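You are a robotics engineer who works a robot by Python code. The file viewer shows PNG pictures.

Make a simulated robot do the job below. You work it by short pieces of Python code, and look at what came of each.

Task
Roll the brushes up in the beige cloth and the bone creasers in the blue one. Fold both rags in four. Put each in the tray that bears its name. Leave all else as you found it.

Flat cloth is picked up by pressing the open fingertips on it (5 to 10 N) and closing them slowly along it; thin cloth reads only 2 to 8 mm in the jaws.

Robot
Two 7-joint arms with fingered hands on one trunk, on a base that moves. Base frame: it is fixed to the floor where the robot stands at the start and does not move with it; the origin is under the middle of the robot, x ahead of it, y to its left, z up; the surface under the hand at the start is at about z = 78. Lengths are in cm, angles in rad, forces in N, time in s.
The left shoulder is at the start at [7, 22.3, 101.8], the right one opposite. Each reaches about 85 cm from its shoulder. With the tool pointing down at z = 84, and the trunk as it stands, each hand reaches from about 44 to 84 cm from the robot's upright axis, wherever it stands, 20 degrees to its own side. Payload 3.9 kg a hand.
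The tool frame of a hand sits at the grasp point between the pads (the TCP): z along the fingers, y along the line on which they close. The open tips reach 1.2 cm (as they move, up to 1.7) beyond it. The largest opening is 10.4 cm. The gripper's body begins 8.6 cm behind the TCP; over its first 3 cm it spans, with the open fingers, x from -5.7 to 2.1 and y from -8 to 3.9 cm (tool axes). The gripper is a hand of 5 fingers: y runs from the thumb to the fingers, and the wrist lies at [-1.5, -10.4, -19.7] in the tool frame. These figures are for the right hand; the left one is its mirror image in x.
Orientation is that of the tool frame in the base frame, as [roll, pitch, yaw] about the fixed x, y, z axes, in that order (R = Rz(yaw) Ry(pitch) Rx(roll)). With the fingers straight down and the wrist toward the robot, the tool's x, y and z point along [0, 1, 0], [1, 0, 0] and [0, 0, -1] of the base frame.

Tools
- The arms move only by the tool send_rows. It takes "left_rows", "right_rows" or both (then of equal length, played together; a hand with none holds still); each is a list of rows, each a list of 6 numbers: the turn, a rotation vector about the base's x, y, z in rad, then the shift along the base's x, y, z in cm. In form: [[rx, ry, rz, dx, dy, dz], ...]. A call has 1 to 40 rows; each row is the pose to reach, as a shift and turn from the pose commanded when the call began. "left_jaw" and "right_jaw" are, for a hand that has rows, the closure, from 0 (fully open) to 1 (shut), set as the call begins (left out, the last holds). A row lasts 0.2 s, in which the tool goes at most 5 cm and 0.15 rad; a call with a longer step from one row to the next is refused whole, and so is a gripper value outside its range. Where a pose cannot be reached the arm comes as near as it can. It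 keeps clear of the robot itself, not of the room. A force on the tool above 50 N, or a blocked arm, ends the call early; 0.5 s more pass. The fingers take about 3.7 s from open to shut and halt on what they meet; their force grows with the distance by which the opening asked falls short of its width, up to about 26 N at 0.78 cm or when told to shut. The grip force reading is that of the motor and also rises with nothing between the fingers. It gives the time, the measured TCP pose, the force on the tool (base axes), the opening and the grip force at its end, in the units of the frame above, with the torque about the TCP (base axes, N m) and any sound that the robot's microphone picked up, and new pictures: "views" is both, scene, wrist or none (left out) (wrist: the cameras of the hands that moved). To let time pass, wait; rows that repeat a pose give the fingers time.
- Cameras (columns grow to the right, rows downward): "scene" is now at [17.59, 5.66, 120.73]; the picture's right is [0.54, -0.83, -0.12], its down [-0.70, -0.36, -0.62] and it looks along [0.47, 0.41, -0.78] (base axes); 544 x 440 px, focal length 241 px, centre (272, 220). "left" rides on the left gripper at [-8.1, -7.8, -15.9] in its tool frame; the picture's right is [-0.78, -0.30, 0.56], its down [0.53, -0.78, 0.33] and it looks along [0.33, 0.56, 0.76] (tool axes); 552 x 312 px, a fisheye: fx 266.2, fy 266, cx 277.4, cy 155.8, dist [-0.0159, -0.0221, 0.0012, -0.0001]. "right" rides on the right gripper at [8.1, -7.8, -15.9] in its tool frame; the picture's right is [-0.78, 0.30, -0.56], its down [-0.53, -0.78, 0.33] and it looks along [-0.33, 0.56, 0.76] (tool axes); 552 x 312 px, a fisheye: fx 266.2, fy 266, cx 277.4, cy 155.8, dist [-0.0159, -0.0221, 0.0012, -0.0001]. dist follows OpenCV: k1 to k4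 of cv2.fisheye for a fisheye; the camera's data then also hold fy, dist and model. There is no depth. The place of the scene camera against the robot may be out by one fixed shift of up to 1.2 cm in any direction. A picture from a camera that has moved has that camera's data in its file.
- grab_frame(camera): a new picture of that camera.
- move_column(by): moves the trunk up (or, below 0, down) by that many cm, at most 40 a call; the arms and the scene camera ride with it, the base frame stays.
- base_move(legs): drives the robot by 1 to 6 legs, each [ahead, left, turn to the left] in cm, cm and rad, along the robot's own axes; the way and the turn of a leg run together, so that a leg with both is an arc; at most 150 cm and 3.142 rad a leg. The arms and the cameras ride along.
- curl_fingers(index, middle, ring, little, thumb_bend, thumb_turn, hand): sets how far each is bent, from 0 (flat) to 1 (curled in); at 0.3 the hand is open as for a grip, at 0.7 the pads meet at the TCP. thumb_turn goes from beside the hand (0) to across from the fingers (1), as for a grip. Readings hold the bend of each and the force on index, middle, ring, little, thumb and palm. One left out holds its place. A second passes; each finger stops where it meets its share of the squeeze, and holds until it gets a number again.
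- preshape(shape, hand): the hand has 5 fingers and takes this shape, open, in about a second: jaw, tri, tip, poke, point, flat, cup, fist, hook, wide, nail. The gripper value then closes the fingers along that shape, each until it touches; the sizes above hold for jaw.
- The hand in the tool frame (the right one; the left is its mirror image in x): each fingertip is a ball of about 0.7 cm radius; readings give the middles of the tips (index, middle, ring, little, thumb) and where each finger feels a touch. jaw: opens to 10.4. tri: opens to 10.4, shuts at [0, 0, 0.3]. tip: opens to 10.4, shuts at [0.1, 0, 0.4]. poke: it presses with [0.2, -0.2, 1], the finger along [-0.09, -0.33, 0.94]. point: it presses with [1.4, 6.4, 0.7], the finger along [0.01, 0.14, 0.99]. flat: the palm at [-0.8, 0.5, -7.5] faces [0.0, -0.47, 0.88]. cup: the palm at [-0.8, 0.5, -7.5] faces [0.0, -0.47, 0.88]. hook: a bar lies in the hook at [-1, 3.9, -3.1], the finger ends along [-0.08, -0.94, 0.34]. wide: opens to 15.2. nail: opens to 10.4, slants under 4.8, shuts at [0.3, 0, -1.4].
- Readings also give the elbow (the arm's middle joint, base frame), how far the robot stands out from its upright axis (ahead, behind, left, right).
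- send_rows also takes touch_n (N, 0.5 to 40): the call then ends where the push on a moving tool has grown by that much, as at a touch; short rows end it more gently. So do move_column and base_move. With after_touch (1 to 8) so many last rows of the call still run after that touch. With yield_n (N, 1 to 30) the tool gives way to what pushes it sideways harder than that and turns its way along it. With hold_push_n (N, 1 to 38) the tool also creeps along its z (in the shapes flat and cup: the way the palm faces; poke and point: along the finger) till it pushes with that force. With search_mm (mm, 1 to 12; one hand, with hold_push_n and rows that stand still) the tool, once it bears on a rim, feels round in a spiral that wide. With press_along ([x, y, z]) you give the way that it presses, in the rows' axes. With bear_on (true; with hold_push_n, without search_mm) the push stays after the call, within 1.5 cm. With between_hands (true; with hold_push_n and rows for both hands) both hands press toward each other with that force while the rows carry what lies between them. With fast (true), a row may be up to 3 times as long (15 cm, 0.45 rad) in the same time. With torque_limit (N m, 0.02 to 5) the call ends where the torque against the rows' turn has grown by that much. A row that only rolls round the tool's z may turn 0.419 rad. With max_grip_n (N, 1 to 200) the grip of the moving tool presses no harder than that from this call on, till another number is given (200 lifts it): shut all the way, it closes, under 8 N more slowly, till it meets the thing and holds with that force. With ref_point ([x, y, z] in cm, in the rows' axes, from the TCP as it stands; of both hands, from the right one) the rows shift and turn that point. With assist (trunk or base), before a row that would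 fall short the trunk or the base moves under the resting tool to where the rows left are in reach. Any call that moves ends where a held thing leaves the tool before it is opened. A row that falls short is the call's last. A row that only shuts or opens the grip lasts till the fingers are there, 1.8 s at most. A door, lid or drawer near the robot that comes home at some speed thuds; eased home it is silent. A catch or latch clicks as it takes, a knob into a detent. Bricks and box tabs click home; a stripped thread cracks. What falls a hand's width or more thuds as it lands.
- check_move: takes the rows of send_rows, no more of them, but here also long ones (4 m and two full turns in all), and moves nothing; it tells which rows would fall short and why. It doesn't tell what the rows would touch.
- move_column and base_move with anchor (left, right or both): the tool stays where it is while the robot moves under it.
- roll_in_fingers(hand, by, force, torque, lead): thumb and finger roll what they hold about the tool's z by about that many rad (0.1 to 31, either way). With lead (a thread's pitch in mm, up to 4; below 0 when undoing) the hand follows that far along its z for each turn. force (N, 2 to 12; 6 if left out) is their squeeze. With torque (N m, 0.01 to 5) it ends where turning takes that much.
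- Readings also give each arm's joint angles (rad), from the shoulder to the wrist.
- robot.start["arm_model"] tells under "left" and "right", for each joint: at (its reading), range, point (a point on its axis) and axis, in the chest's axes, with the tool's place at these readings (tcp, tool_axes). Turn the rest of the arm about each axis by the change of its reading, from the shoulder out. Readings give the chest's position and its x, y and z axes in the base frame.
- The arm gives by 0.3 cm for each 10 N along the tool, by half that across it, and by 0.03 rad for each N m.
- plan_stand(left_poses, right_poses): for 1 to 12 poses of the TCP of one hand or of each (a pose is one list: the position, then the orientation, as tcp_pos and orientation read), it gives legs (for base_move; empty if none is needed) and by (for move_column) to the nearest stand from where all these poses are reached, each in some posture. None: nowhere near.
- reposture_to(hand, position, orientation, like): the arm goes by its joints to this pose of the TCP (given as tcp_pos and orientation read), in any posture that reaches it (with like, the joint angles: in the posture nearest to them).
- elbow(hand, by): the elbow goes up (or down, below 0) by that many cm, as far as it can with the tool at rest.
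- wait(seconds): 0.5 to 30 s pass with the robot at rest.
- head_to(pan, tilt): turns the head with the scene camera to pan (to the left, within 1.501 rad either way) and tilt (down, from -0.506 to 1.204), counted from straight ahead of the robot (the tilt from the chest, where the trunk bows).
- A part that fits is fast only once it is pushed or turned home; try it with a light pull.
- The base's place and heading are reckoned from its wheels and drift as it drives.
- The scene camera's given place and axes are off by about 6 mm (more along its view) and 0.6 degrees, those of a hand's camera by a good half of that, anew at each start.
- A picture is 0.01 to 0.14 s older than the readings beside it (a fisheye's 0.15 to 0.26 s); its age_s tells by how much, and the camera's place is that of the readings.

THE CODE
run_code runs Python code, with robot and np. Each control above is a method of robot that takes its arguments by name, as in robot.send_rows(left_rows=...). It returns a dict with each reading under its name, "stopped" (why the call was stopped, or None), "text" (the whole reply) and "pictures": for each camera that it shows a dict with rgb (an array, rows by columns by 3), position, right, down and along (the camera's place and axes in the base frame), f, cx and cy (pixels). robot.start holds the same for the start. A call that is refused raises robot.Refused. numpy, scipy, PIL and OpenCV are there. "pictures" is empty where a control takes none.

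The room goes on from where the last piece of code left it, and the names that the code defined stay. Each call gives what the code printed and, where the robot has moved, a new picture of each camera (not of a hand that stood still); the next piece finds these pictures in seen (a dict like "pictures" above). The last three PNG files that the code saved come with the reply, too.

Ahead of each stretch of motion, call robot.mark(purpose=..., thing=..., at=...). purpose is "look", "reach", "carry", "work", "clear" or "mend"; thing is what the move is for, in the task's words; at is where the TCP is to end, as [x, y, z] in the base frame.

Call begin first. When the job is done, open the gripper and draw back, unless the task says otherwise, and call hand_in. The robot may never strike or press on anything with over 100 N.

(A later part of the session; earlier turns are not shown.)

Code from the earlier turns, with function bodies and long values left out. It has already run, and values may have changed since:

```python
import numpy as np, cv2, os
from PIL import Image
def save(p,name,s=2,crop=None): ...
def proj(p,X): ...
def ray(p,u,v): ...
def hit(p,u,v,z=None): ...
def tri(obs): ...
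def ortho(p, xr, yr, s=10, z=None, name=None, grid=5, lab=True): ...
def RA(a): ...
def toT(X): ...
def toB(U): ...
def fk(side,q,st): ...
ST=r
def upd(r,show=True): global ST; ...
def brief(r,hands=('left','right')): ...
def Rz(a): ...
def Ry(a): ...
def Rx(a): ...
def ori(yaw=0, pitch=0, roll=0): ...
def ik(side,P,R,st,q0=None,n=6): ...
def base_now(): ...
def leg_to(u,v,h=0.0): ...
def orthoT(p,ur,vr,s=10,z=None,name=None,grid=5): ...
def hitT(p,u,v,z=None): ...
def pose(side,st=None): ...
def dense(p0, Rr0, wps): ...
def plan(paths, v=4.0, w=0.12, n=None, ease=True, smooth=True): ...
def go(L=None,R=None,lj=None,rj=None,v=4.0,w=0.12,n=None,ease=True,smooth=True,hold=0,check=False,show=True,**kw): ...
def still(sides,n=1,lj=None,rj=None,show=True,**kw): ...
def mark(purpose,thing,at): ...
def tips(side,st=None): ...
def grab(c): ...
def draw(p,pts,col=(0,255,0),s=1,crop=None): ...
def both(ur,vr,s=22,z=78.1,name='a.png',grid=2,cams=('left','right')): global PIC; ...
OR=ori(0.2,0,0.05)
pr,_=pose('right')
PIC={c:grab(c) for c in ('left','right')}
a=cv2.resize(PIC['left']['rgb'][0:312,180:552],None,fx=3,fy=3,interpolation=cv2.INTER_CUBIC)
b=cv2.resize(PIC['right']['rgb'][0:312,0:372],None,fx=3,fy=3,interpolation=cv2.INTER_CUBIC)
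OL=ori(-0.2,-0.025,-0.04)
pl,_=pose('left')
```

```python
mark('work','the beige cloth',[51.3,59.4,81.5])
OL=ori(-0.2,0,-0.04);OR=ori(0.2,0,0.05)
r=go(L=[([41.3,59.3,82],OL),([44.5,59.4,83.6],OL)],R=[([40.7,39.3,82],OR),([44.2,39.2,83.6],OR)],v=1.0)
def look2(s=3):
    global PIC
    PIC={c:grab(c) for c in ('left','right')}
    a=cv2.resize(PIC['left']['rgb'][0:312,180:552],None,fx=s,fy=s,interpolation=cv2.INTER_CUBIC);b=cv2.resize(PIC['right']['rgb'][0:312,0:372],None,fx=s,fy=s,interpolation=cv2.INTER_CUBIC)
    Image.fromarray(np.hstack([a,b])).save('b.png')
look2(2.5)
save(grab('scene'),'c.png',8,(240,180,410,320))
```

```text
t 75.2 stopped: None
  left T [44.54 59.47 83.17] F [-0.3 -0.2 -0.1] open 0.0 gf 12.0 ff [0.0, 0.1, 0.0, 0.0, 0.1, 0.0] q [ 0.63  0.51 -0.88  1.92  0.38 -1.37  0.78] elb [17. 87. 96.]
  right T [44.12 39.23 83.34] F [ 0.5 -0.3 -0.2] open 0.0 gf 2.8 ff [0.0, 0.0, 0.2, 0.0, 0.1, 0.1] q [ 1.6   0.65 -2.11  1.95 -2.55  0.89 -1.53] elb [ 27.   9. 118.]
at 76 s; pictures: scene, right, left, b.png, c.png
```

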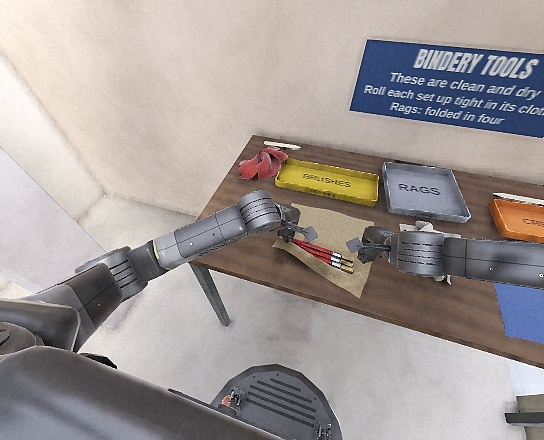

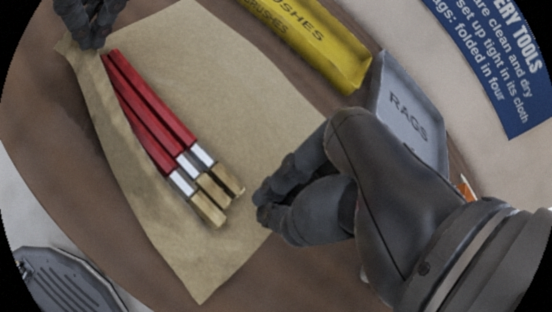

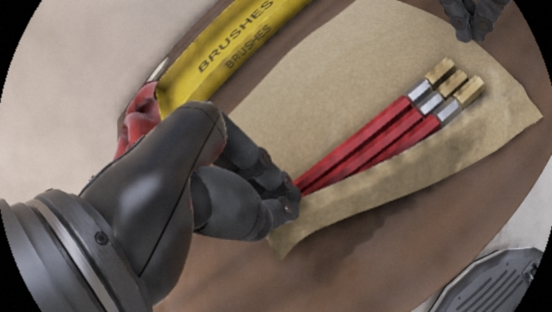

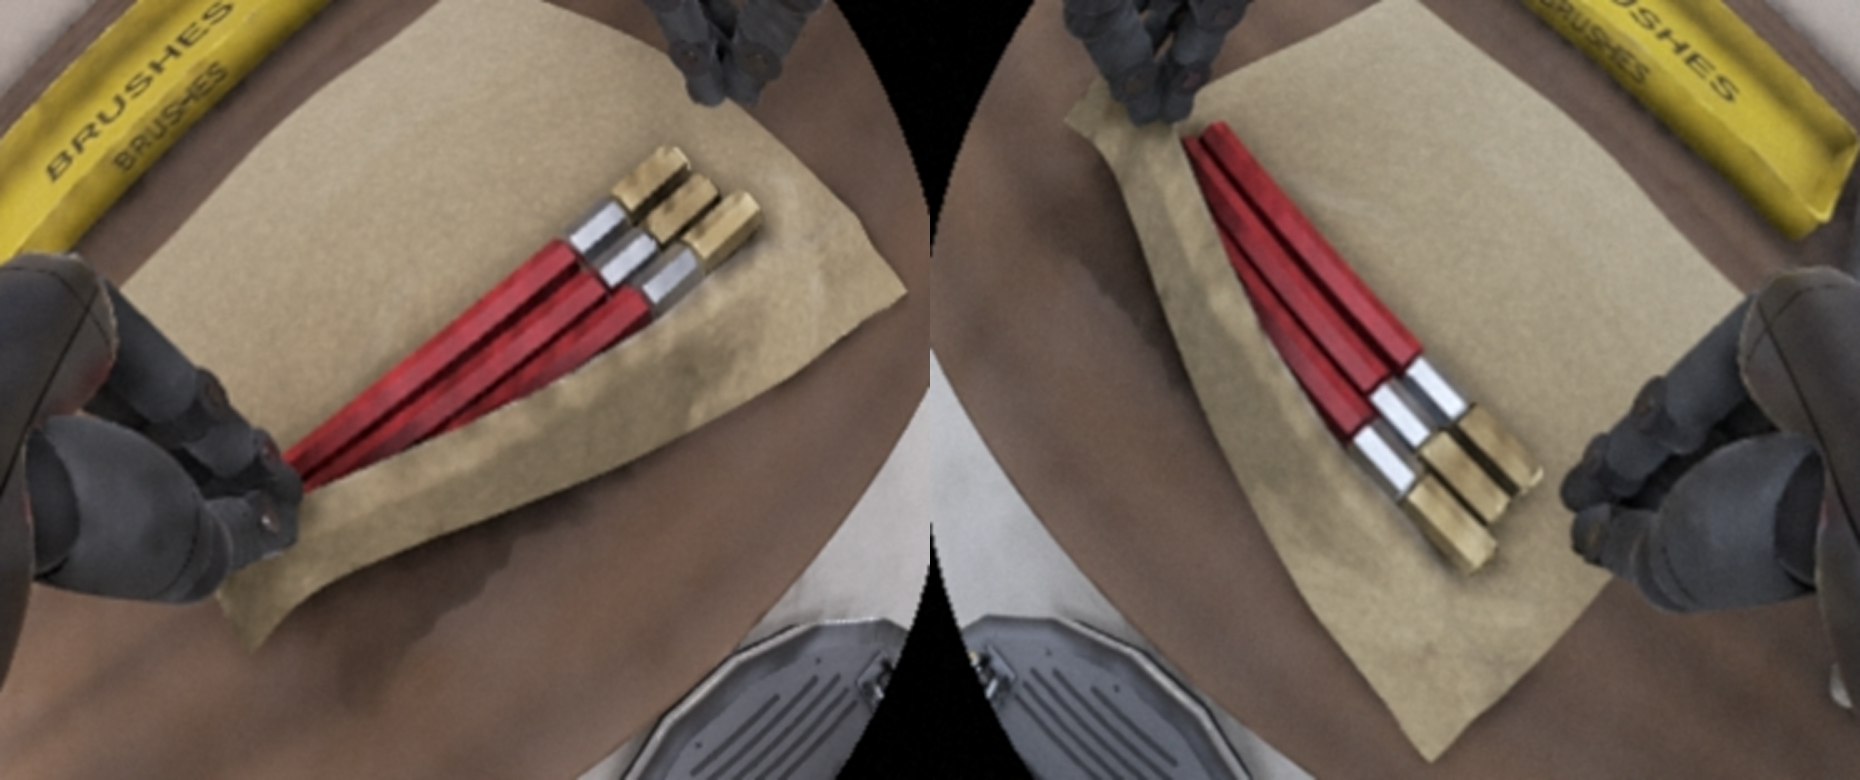

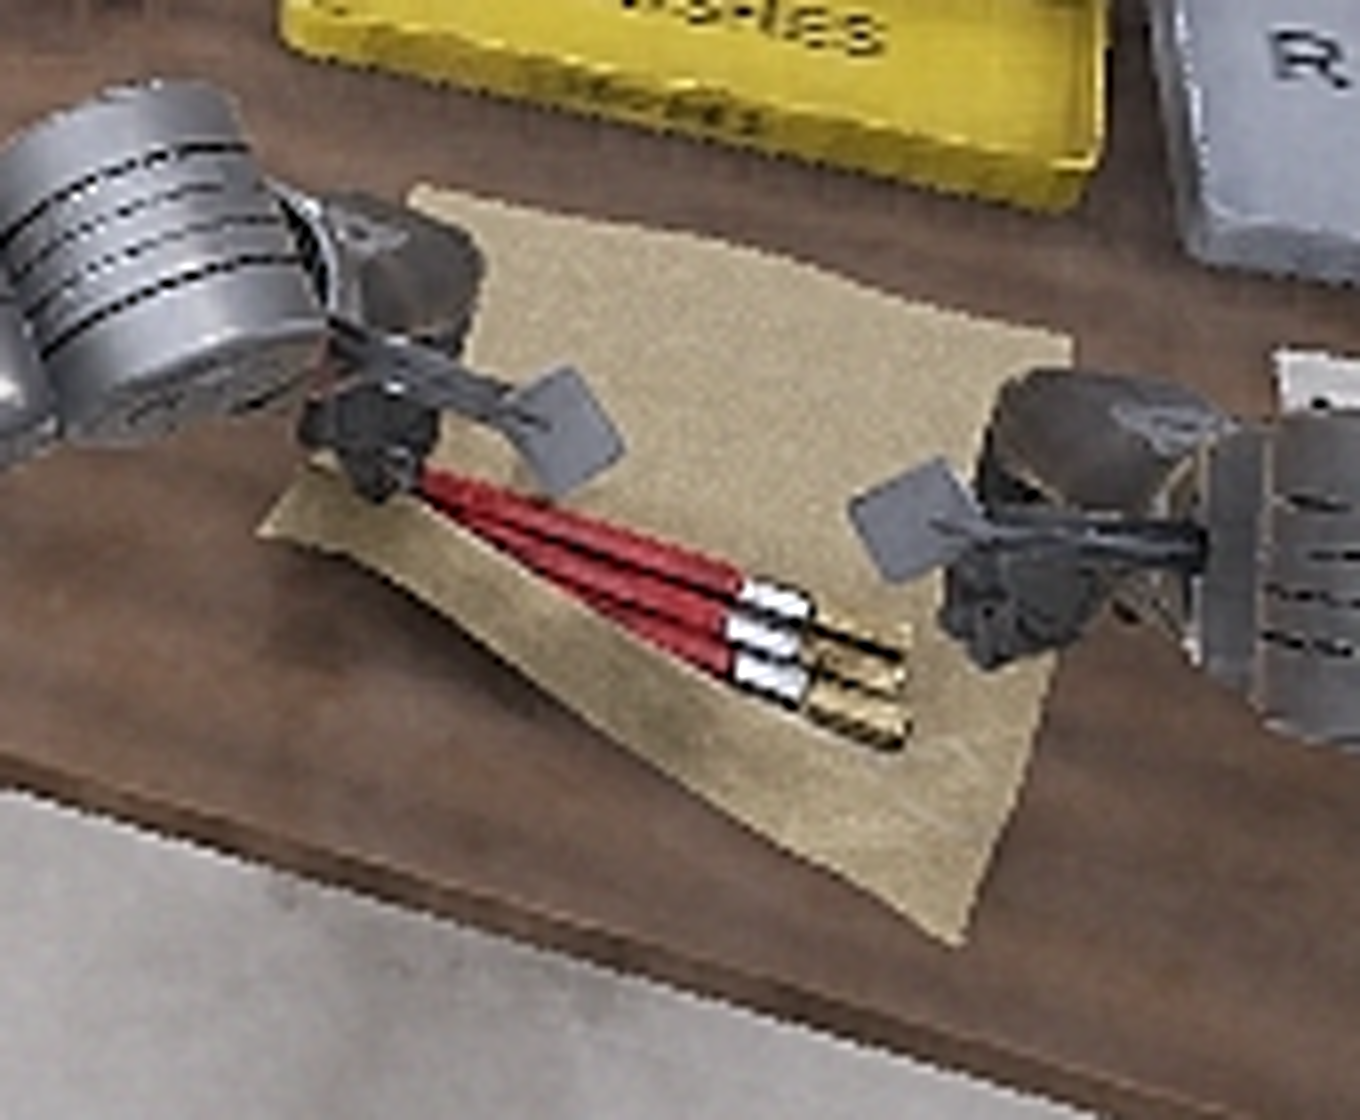

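```python
both((31,60),(31,68))
print(tips('right').round(2))
```

```text
[[44.22 39.97 82.95]
 [44.69 38.17 82.94]
 [44.96 36.64 83.12]
 [45.55 35.13 84.24]
 [43.57 39.04 82.98]]
at 78 s; pictures: a.png
```

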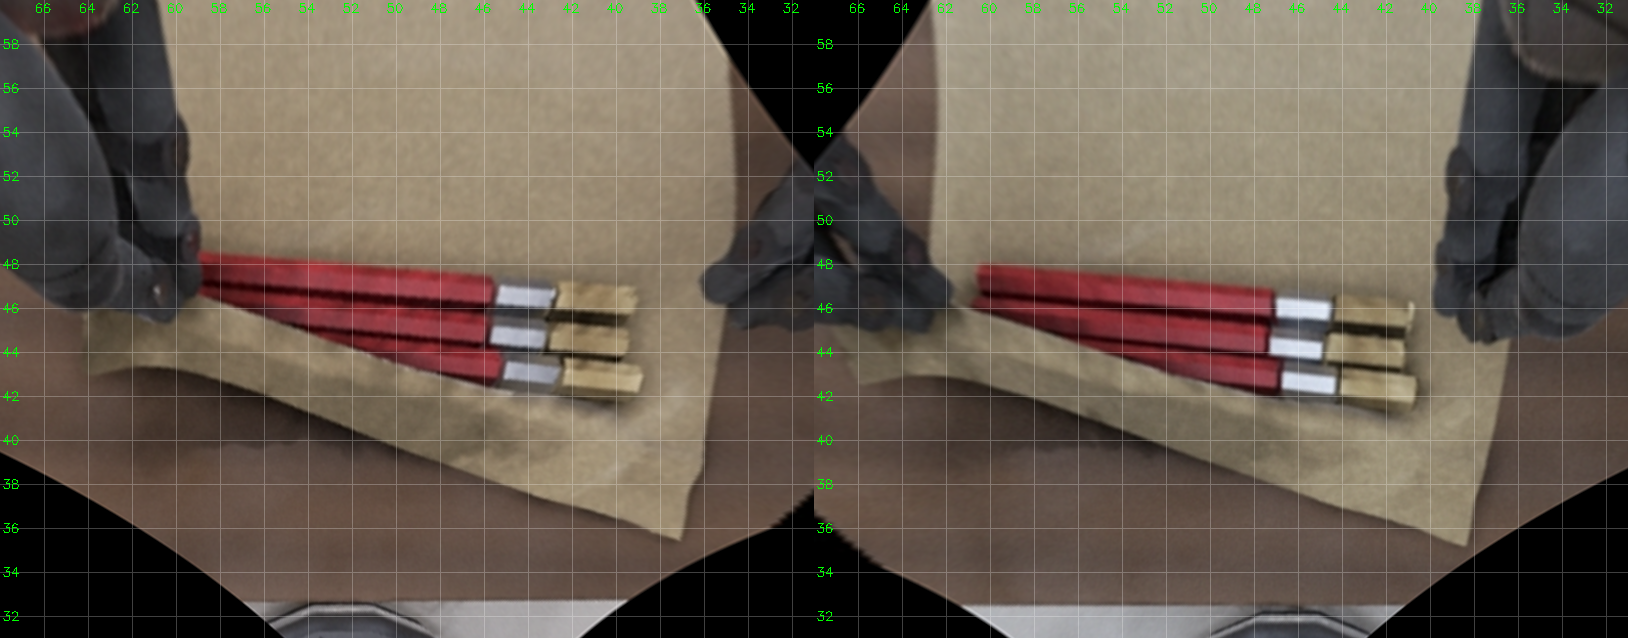

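```python
mark('mend','the beige cloth',[38.6,39.0,79.2])
OR=ori(0.03,-0.035,0.03)
r=go(R=[([39.5,38.8,82.2],OR),([38.6,38.9,80.0],OR)],v=[2,1],rj=0.70)
r=go(R=[([38.6,38.9,79.15],OR)],n=3,hold=3,hold_push_n=8)
print(tips('right').round(2))
both((31,52),(31,68))
```

```text
t 80.2 stopped: None
  right T [38.58 38.9  79.95] F [0.4 0.  0.2] open 3.2 gf 0.0 ff [0.1, 0.0, 0.1, 0.0, 0.0, 0.1] q [ 1.46  0.64 -2.12  2.09 -2.77  1.18 -1.24] elb [ 27.  10. 114.]
t 81.9 stopped: None
  right T [38.67 38.97 79.19] F [-0.5 -0.7  6.8] open 2.81 gf 0.6 ff [0.0, 0.1, 0.0, 0.0, 0.0, 0.1] q [ 1.43  0.63 -2.12  2.08 -2.8   1.19 -1.23] elb [ 27.  10. 113.]
[[40.39 39.62 78.89]
 [40.7  37.88 78.9 ]
 [40.19 36.31 79.02]
 [40.5  34.63 80.29]
 [36.8  38.94 78.91]]
at 82 s; pictures: scene, right, a.png
```

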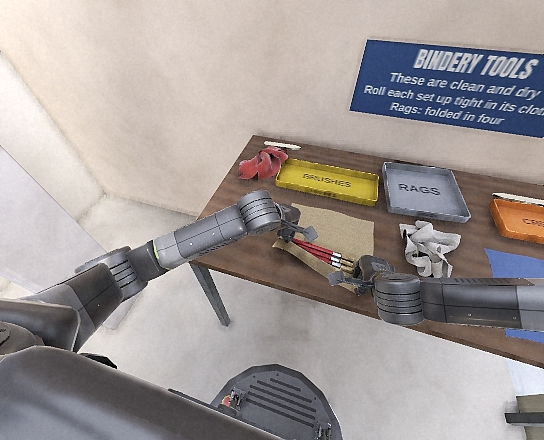

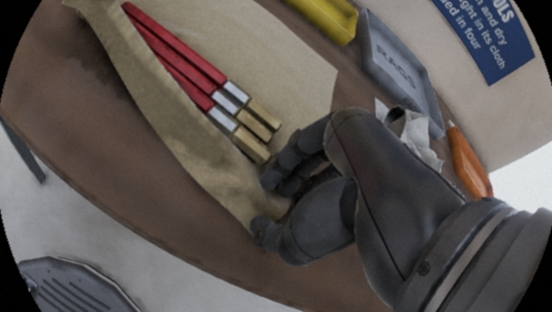

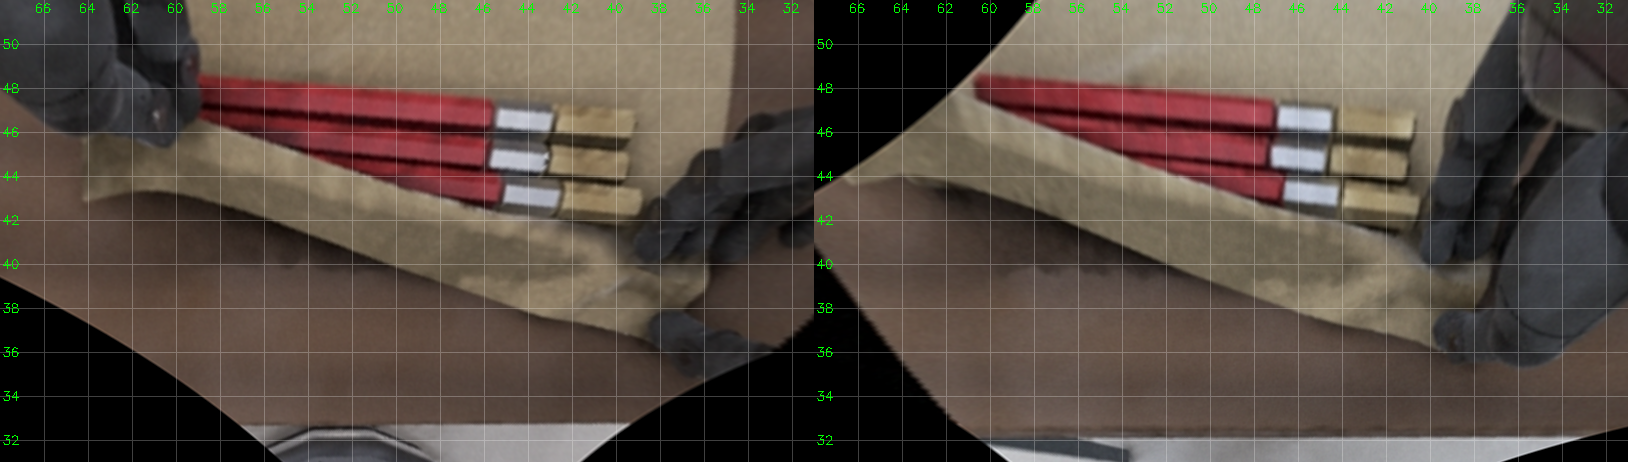

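```python
pr,_=pose('right')
r=go(R=[(pr+[0.6,0.0,0],None)],n=6,ease=False,hold=3,rj=1,max_grip_n=15,hold_push_n=8)
print(tips('right').round(2))
mark('work','the beige cloth',[44,39.2,83.3])
OR=ori(0.15,0,0.05)
r=go(R=[([40.3,39.1,81.8],ori(0.08,-0.02,0.04)),([43.6,39.3,83.5],OR)],v=1.0)
look2(2.5)
```

```text
t 84.3 stopped: None
  right T [39.28 39.02 79.08] F [-0.4  0.4  9.4] open 0.63 gf 15.1 ff [0.8, 0.1, 0.0, 0.1, 0.0, 0.0] q [ 1.43  0.62 -2.12  2.06 -2.8   1.18 -1.23] elb [ 27.  10. 113.]
[[39.96 39.63 78.85]
 [39.88 37.95 78.87]
 [39.85 36.35 79.01]
 [39.94 34.72 80.13]
 [38.76 39.04 79.12]]
t 86.4 stopped: None
  right T [43.57 39.27 83.15] F [ 0.   0.2 -0.4] open 0.1 gf 15.2 ff [0.0, 0.0, 0.1, 0.1, 0.1, 0.1] q [ 1.58  0.65 -2.1   1.97 -2.56  0.95 -1.48] elb [ 27.   9. 118.]
at 87 s; pictures: scene, right, b.png
```

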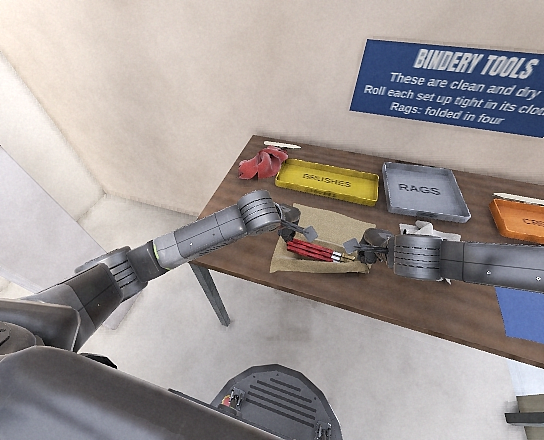

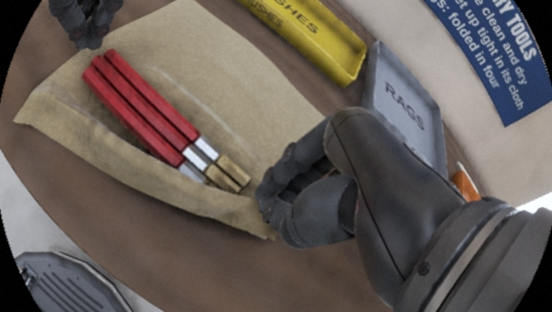

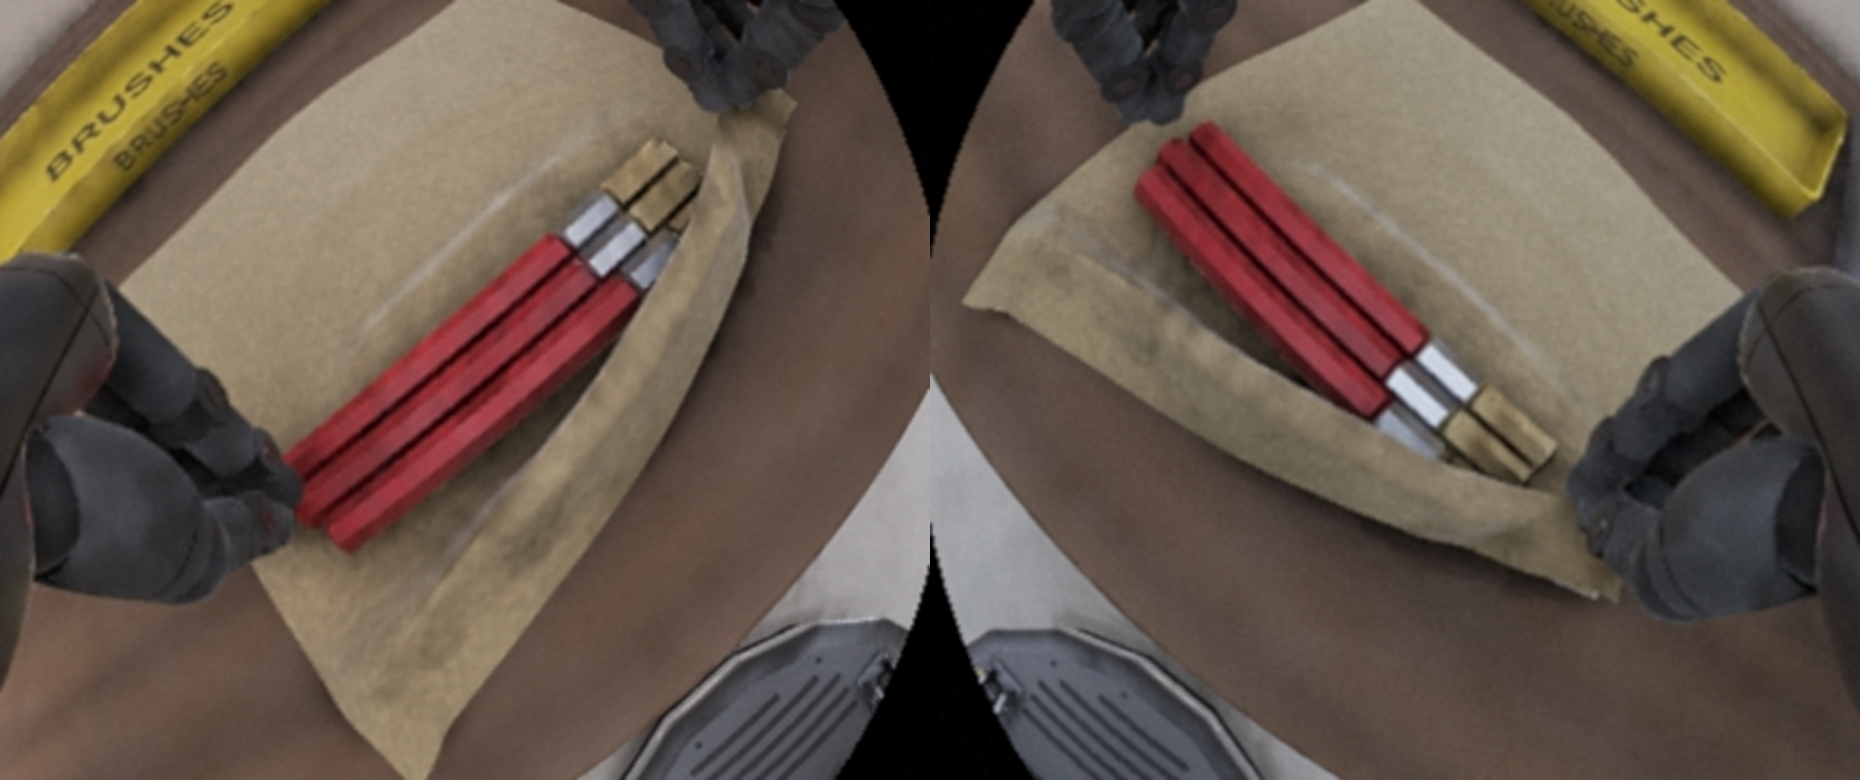

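```python
Image.fromarray(np.hstack([orthoT(PIC[c],(31,66),(31,68),22,z=78.6,grid=2) for c in ('left','right')])).save('a.png')
print(tips('left').round(2),ST['left_bend'],ST['right_bend'])
```

```text
[[44.44 58.88 82.73]
 [44.89 60.43 82.68]
 [45.19 62.25 83.06]
 [45.51 63.66 84.24]
 [44.14 59.69 82.79]] [0.7, 0.71, 0.72, 0.72, 0.7, 1.0] [0.7, 0.71, 0.71, 0.71, 0.71, 1.0]
at 87 s; pictures: a.png
```

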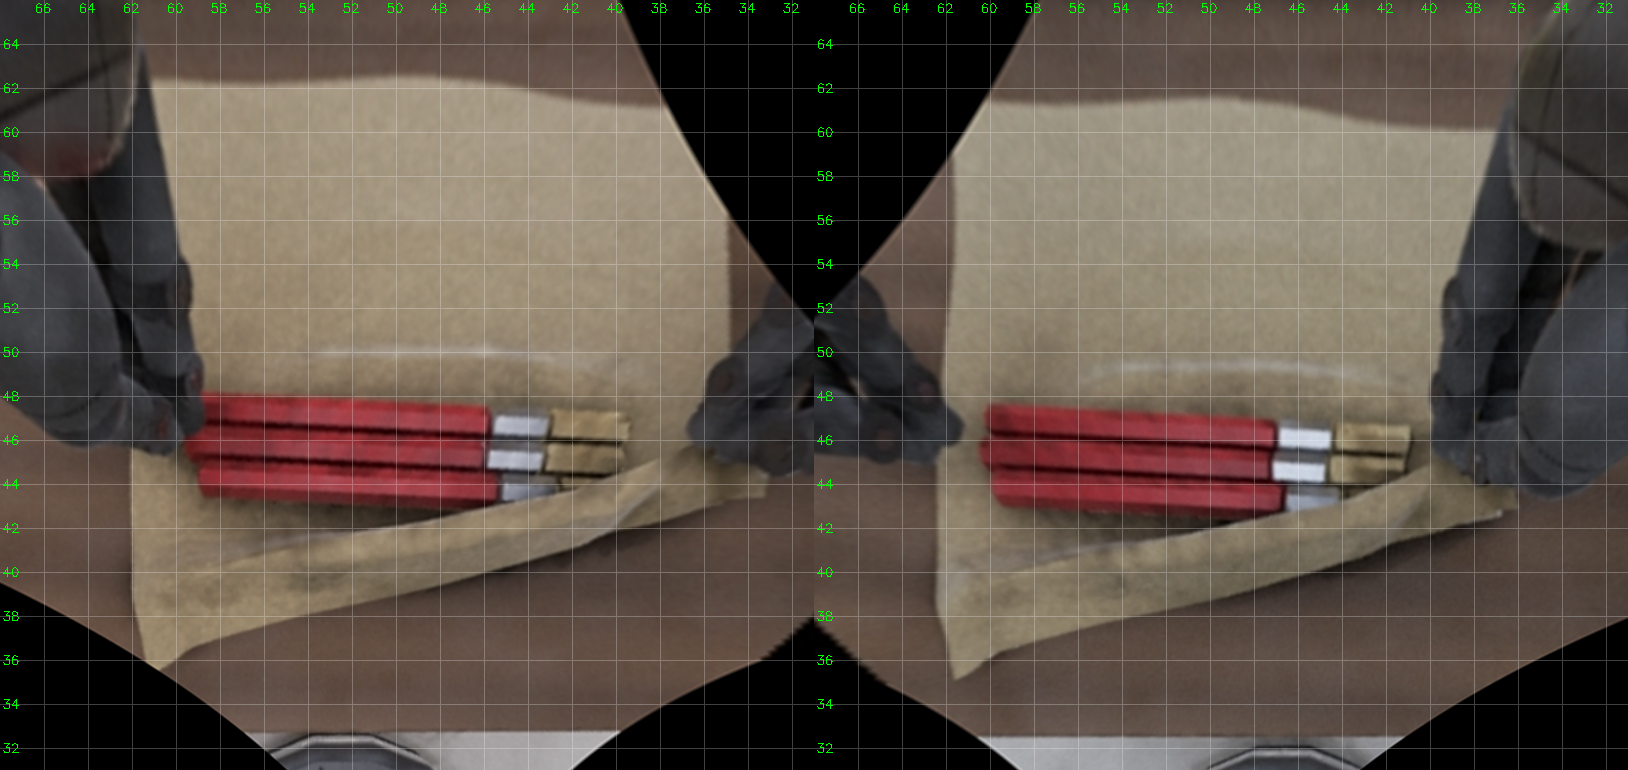

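```python
mark('mend','the beige cloth',[40.3,58,79.2])
OL=ori(-0.1,-0.03,-0.03)
r=go(L=[([39.6,58.6,82.4],OL),([38.7,58.0,80.0],OL)],v=[2,1],lj=0.56)
r=go(L=[([38.7,58.0,79.15],OL)],n=3,hold=2,hold_push_n=6)
print(tips('left').round(2))
pl,_=pose('left')
r=go(L=[(pl+[1.7,-0.1,0],None)],n=8,ease=False,hold=2,lj=1,max_grip_n=15,hold_push_n=6)
print(tips('left').round(2))
look2(2.5)
```

```text
t 88.5 stopped: None
  left T [38.68 58.03 79.97] F [0.2 0.1 0. ] open 4.55 gf 0.0 ff [0.0, 0.0, 0.0, 0.1, 0.0, 0.0] q [ 0.48  0.51 -0.96  2.05  0.14 -1.43  0.97] elb [13. 87. 93.]
t 89.8 stopped: None
  left T [38.7  57.87 79.22] F [-0.4  0.4  8.7] open 4.52 gf 0.1 ff [0.1, 0.0, 0.0, 0.1, 8.5, 0.0] q [ 0.46  0.5  -0.96  2.03  0.13 -1.41  0.97] elb [13. 87. 93.]
[[41.64 57.03 78.92]
 [41.74 58.58 78.85]
 [41.97 60.25 79.18]
 [42.27 61.79 80.34]
 [35.62 58.16 78.8 ]]
t 92.5 stopped: None
  left T [40.34 57.8  79.33] F [-1.3 -0.4  6.6] open 0.0 gf 11.5 ff [0.1, 0.0, 0.0, 0.1, 0.1, 0.0] q [ 0.49  0.48 -0.95  1.98  0.15 -1.39  0.95] elb [14. 86. 93.]
[[40.43 57.17 78.97]
 [40.63 58.84 78.86]
 [40.58 60.48 79.17]
 [40.9  62.09 80.51]
 [39.49 57.88 78.78]]
at 93 s; pictures: scene, left, b.png
```

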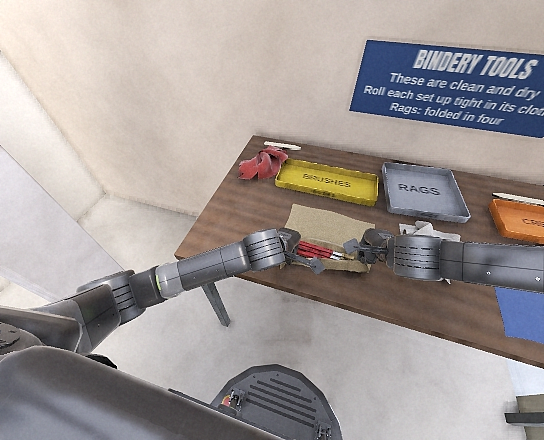

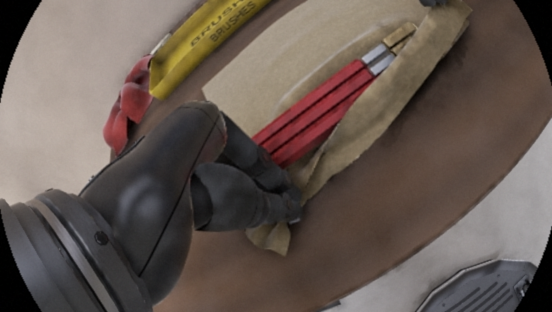

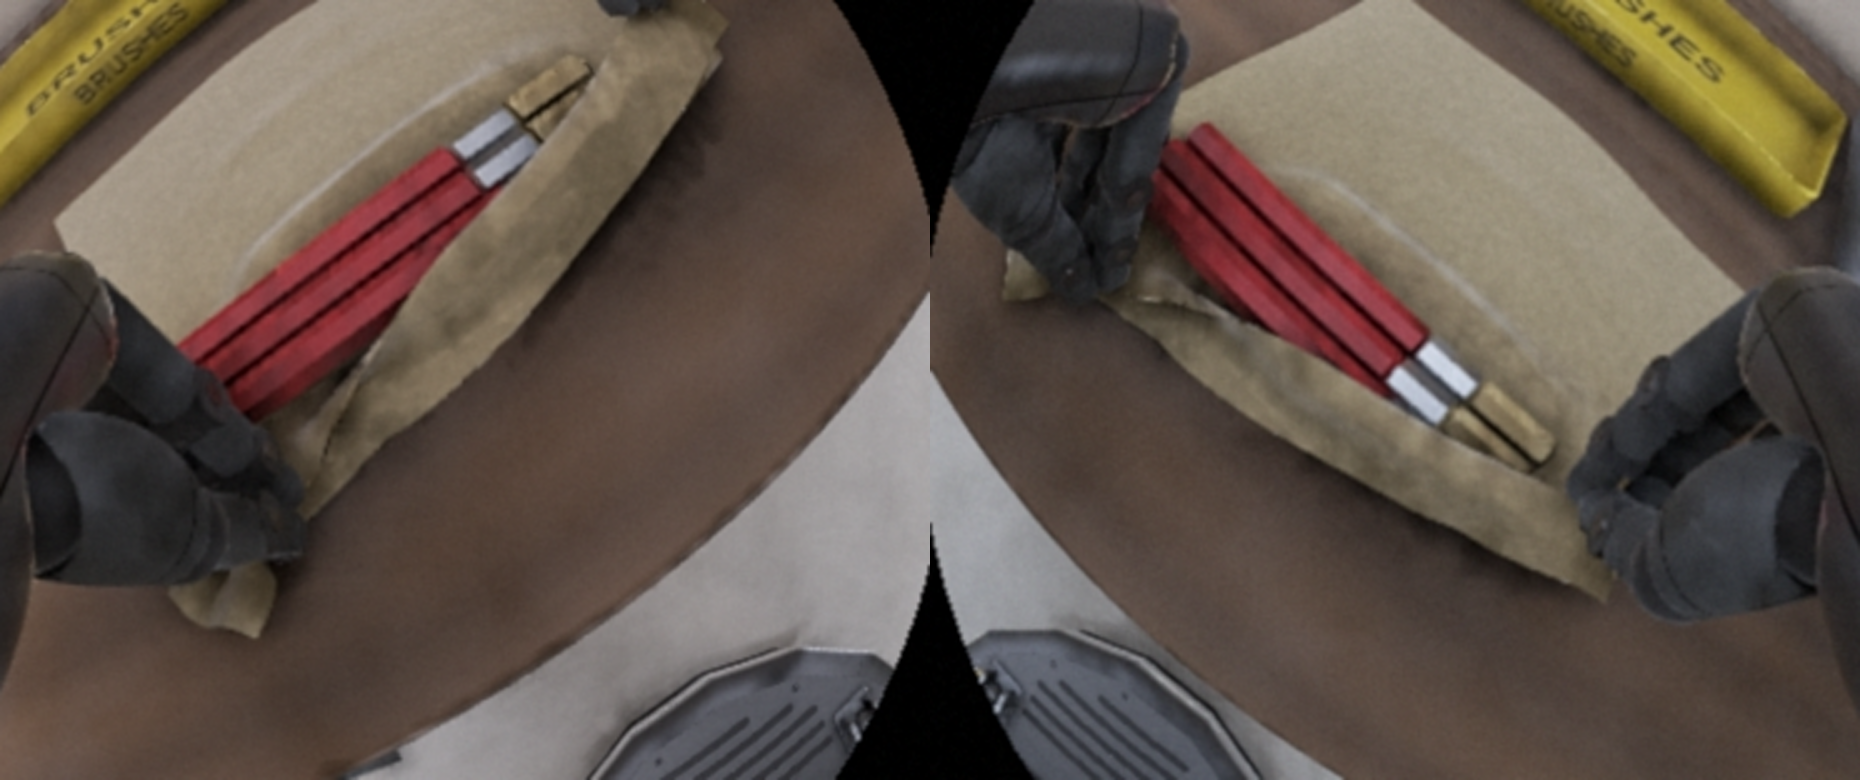

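```python
mark('work','the beige cloth',[48.5,58.2,83])
OL=ori(-0.18,0,-0.04)
r=go(L=[([41.3,57.9,82.0],ori(-0.14,-0.01,-0.04)),([44.3,58.1,83.5],OL),([48,58.2,83.3],OL)],R=[([43.6,39.3,83.15],OR),([44.0,39.3,83.2],OR),([47.6,39.3,83.0],OR)],v=1.0)
look2(2.5)
```

```text
t 95.7 stopped: None
  left T [48.1  58.26 82.99] F [-0.4 -0.3  0.1] open 0.0 gf 15.0 ff [0.0, 0.0, 0.0, 0.0, 0.0, 0.0] q [ 0.68  0.43 -0.87  1.77  0.38 -1.34  0.74] elb [19. 85. 96.]
  right T [47.7  39.27 82.97] F [ 0.2 -0.4 -0.3] open 0.1 gf 14.8 ff [0.0, 0.0, 0.0, 0.0, 0.0, 0.1] q [ 1.59  0.6  -2.09  1.82 -2.48  0.86 -1.57] elb [ 28.  11. 118.]
at 96 s; pictures: scene, right, left, b.png
```

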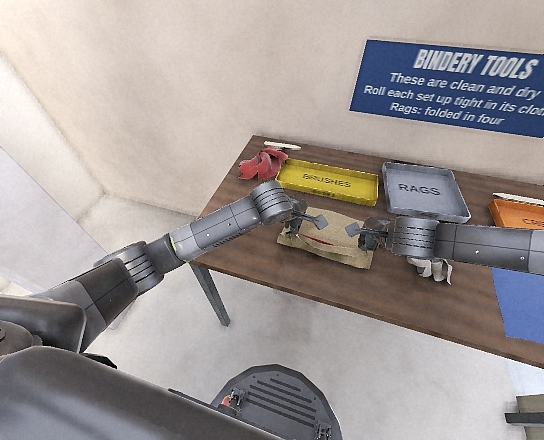

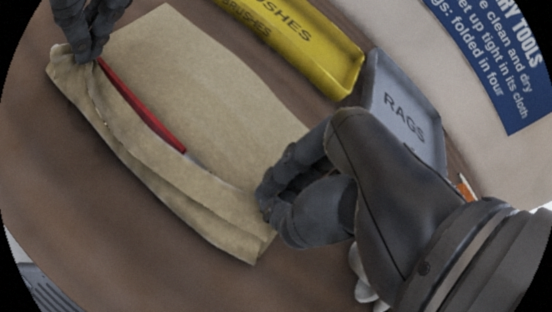

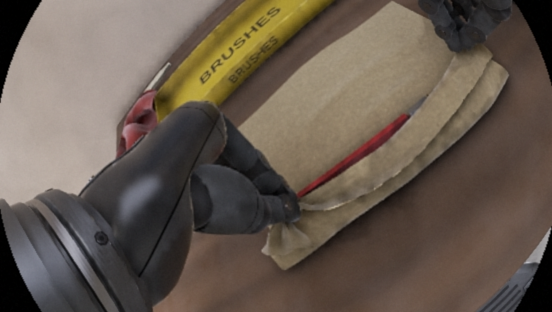

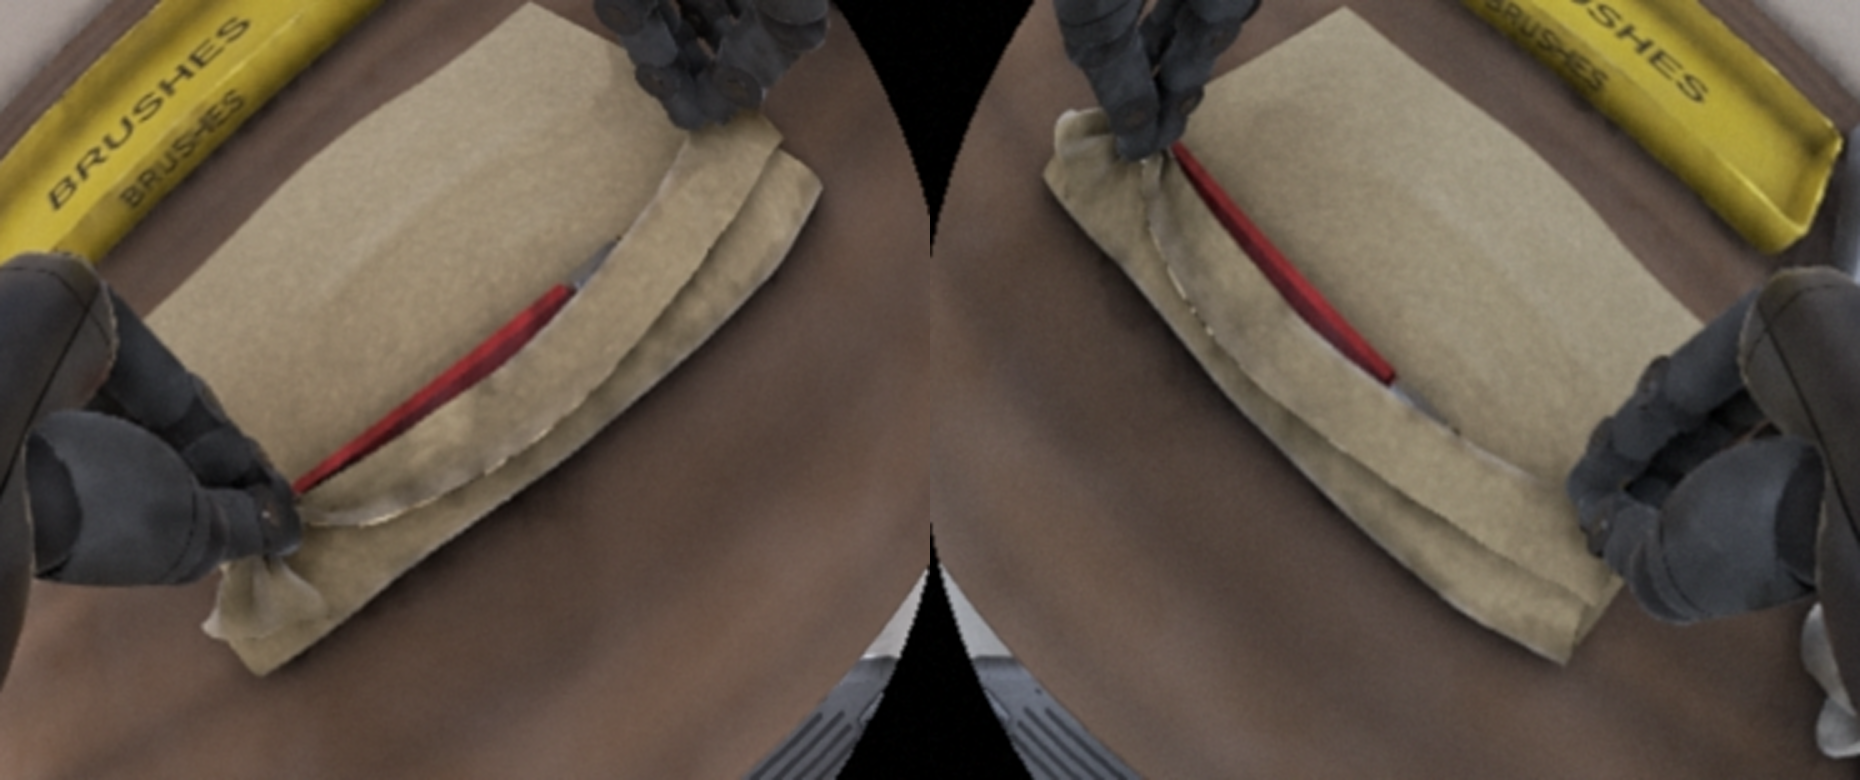

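```python
Image.fromarray(np.hstack([orthoT(PIC[c],(33,70),(31,68),22,z=78.8,grid=2) for c in ('left','right')])).save('a.png')
```

```text
at 96 s; pictures: a.png
```

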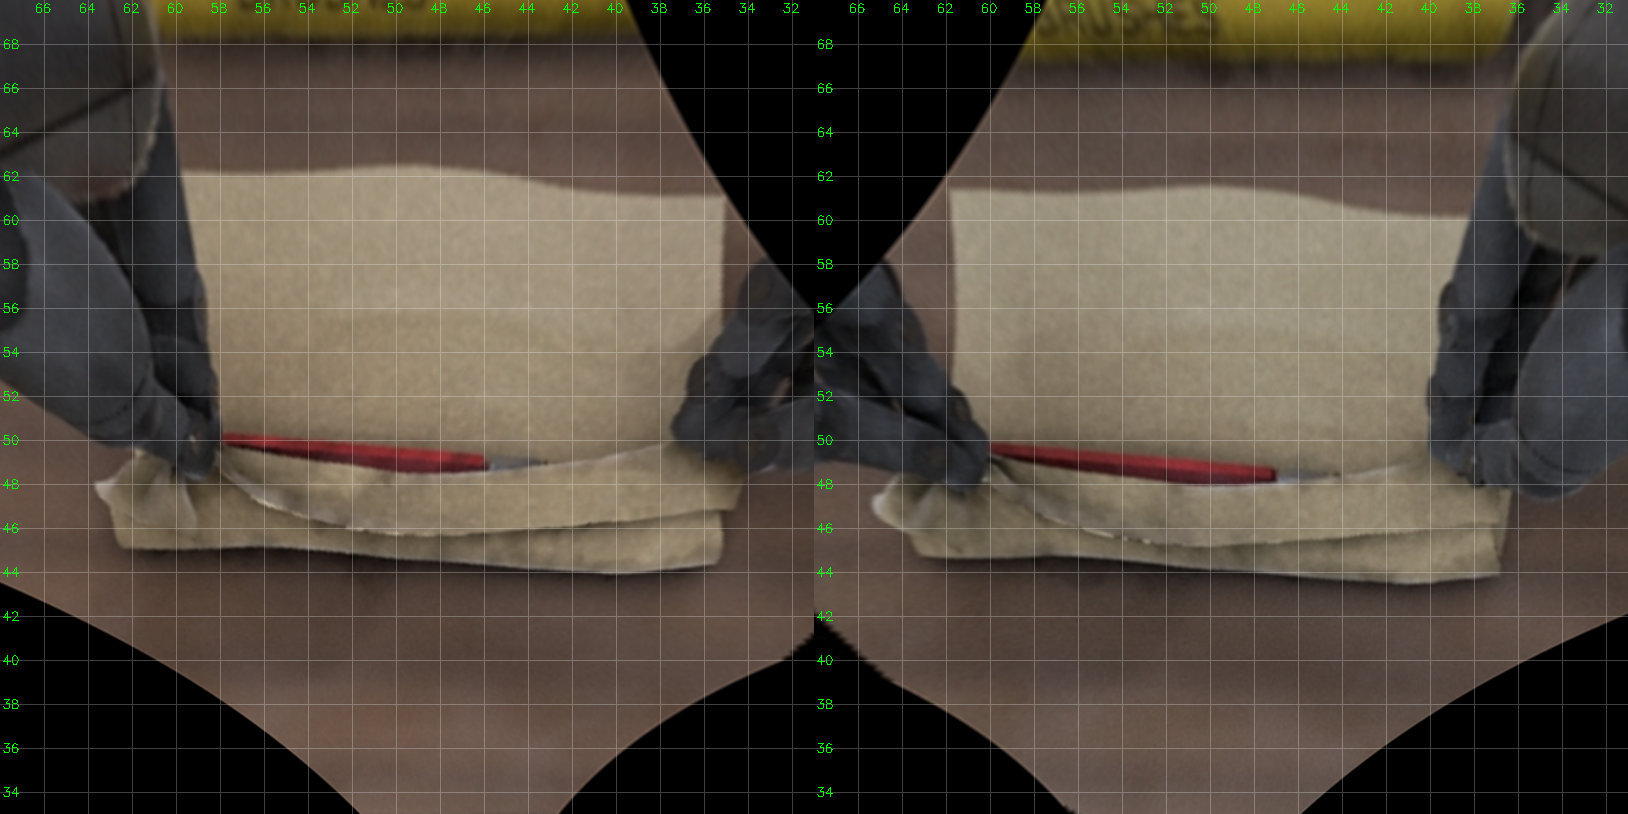

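```python
mark('work','the beige cloth',[52.3,58.4,81])
r=go(L=[([50.5,58.4,82.0],ori(-0.18,0.1,-0.04)),([52.5,58.5,80.9],ori(-0.18,0.2,-0.04))],R=[([50.2,39.2,82.0],ori(0.15,0.1,0.05)),([52.2,39.1,80.9],ori(0.15,0.2,0.05))],v=0.8)
look2(2.5)
Image.fromarray(np.hstack([orthoT(PIC[c],(36,70),(31,68),22,z=78.8,grid=2) for c in ('left','right')])).save('a.png')
```

```text
t 98.1 stopped: None
  left T [52.45 58.49 80.87] F [-0.1 -0.8  0.5] open 0.0 gf 14.8 ff [0.0, 0.0, 0.0, 0.0, 0.0, 0.0] q [ 0.84  0.31 -0.88  1.4   0.57 -1.36  0.58] elb [23. 81. 98.]
  right T [52.22 39.17 80.9 ] F [ 0.1 -0.7 -0.3] open 0.1 gf 14.8 ff [0.0, 0.0, 0.1, 0.0, 0.0, 0.0] q [ 1.61  0.44 -2.14  1.45 -1.94  0.72 -1.98] elb [ 30.  16. 118.]
at 98 s; pictures: scene, right, left, b.png, a.png
```

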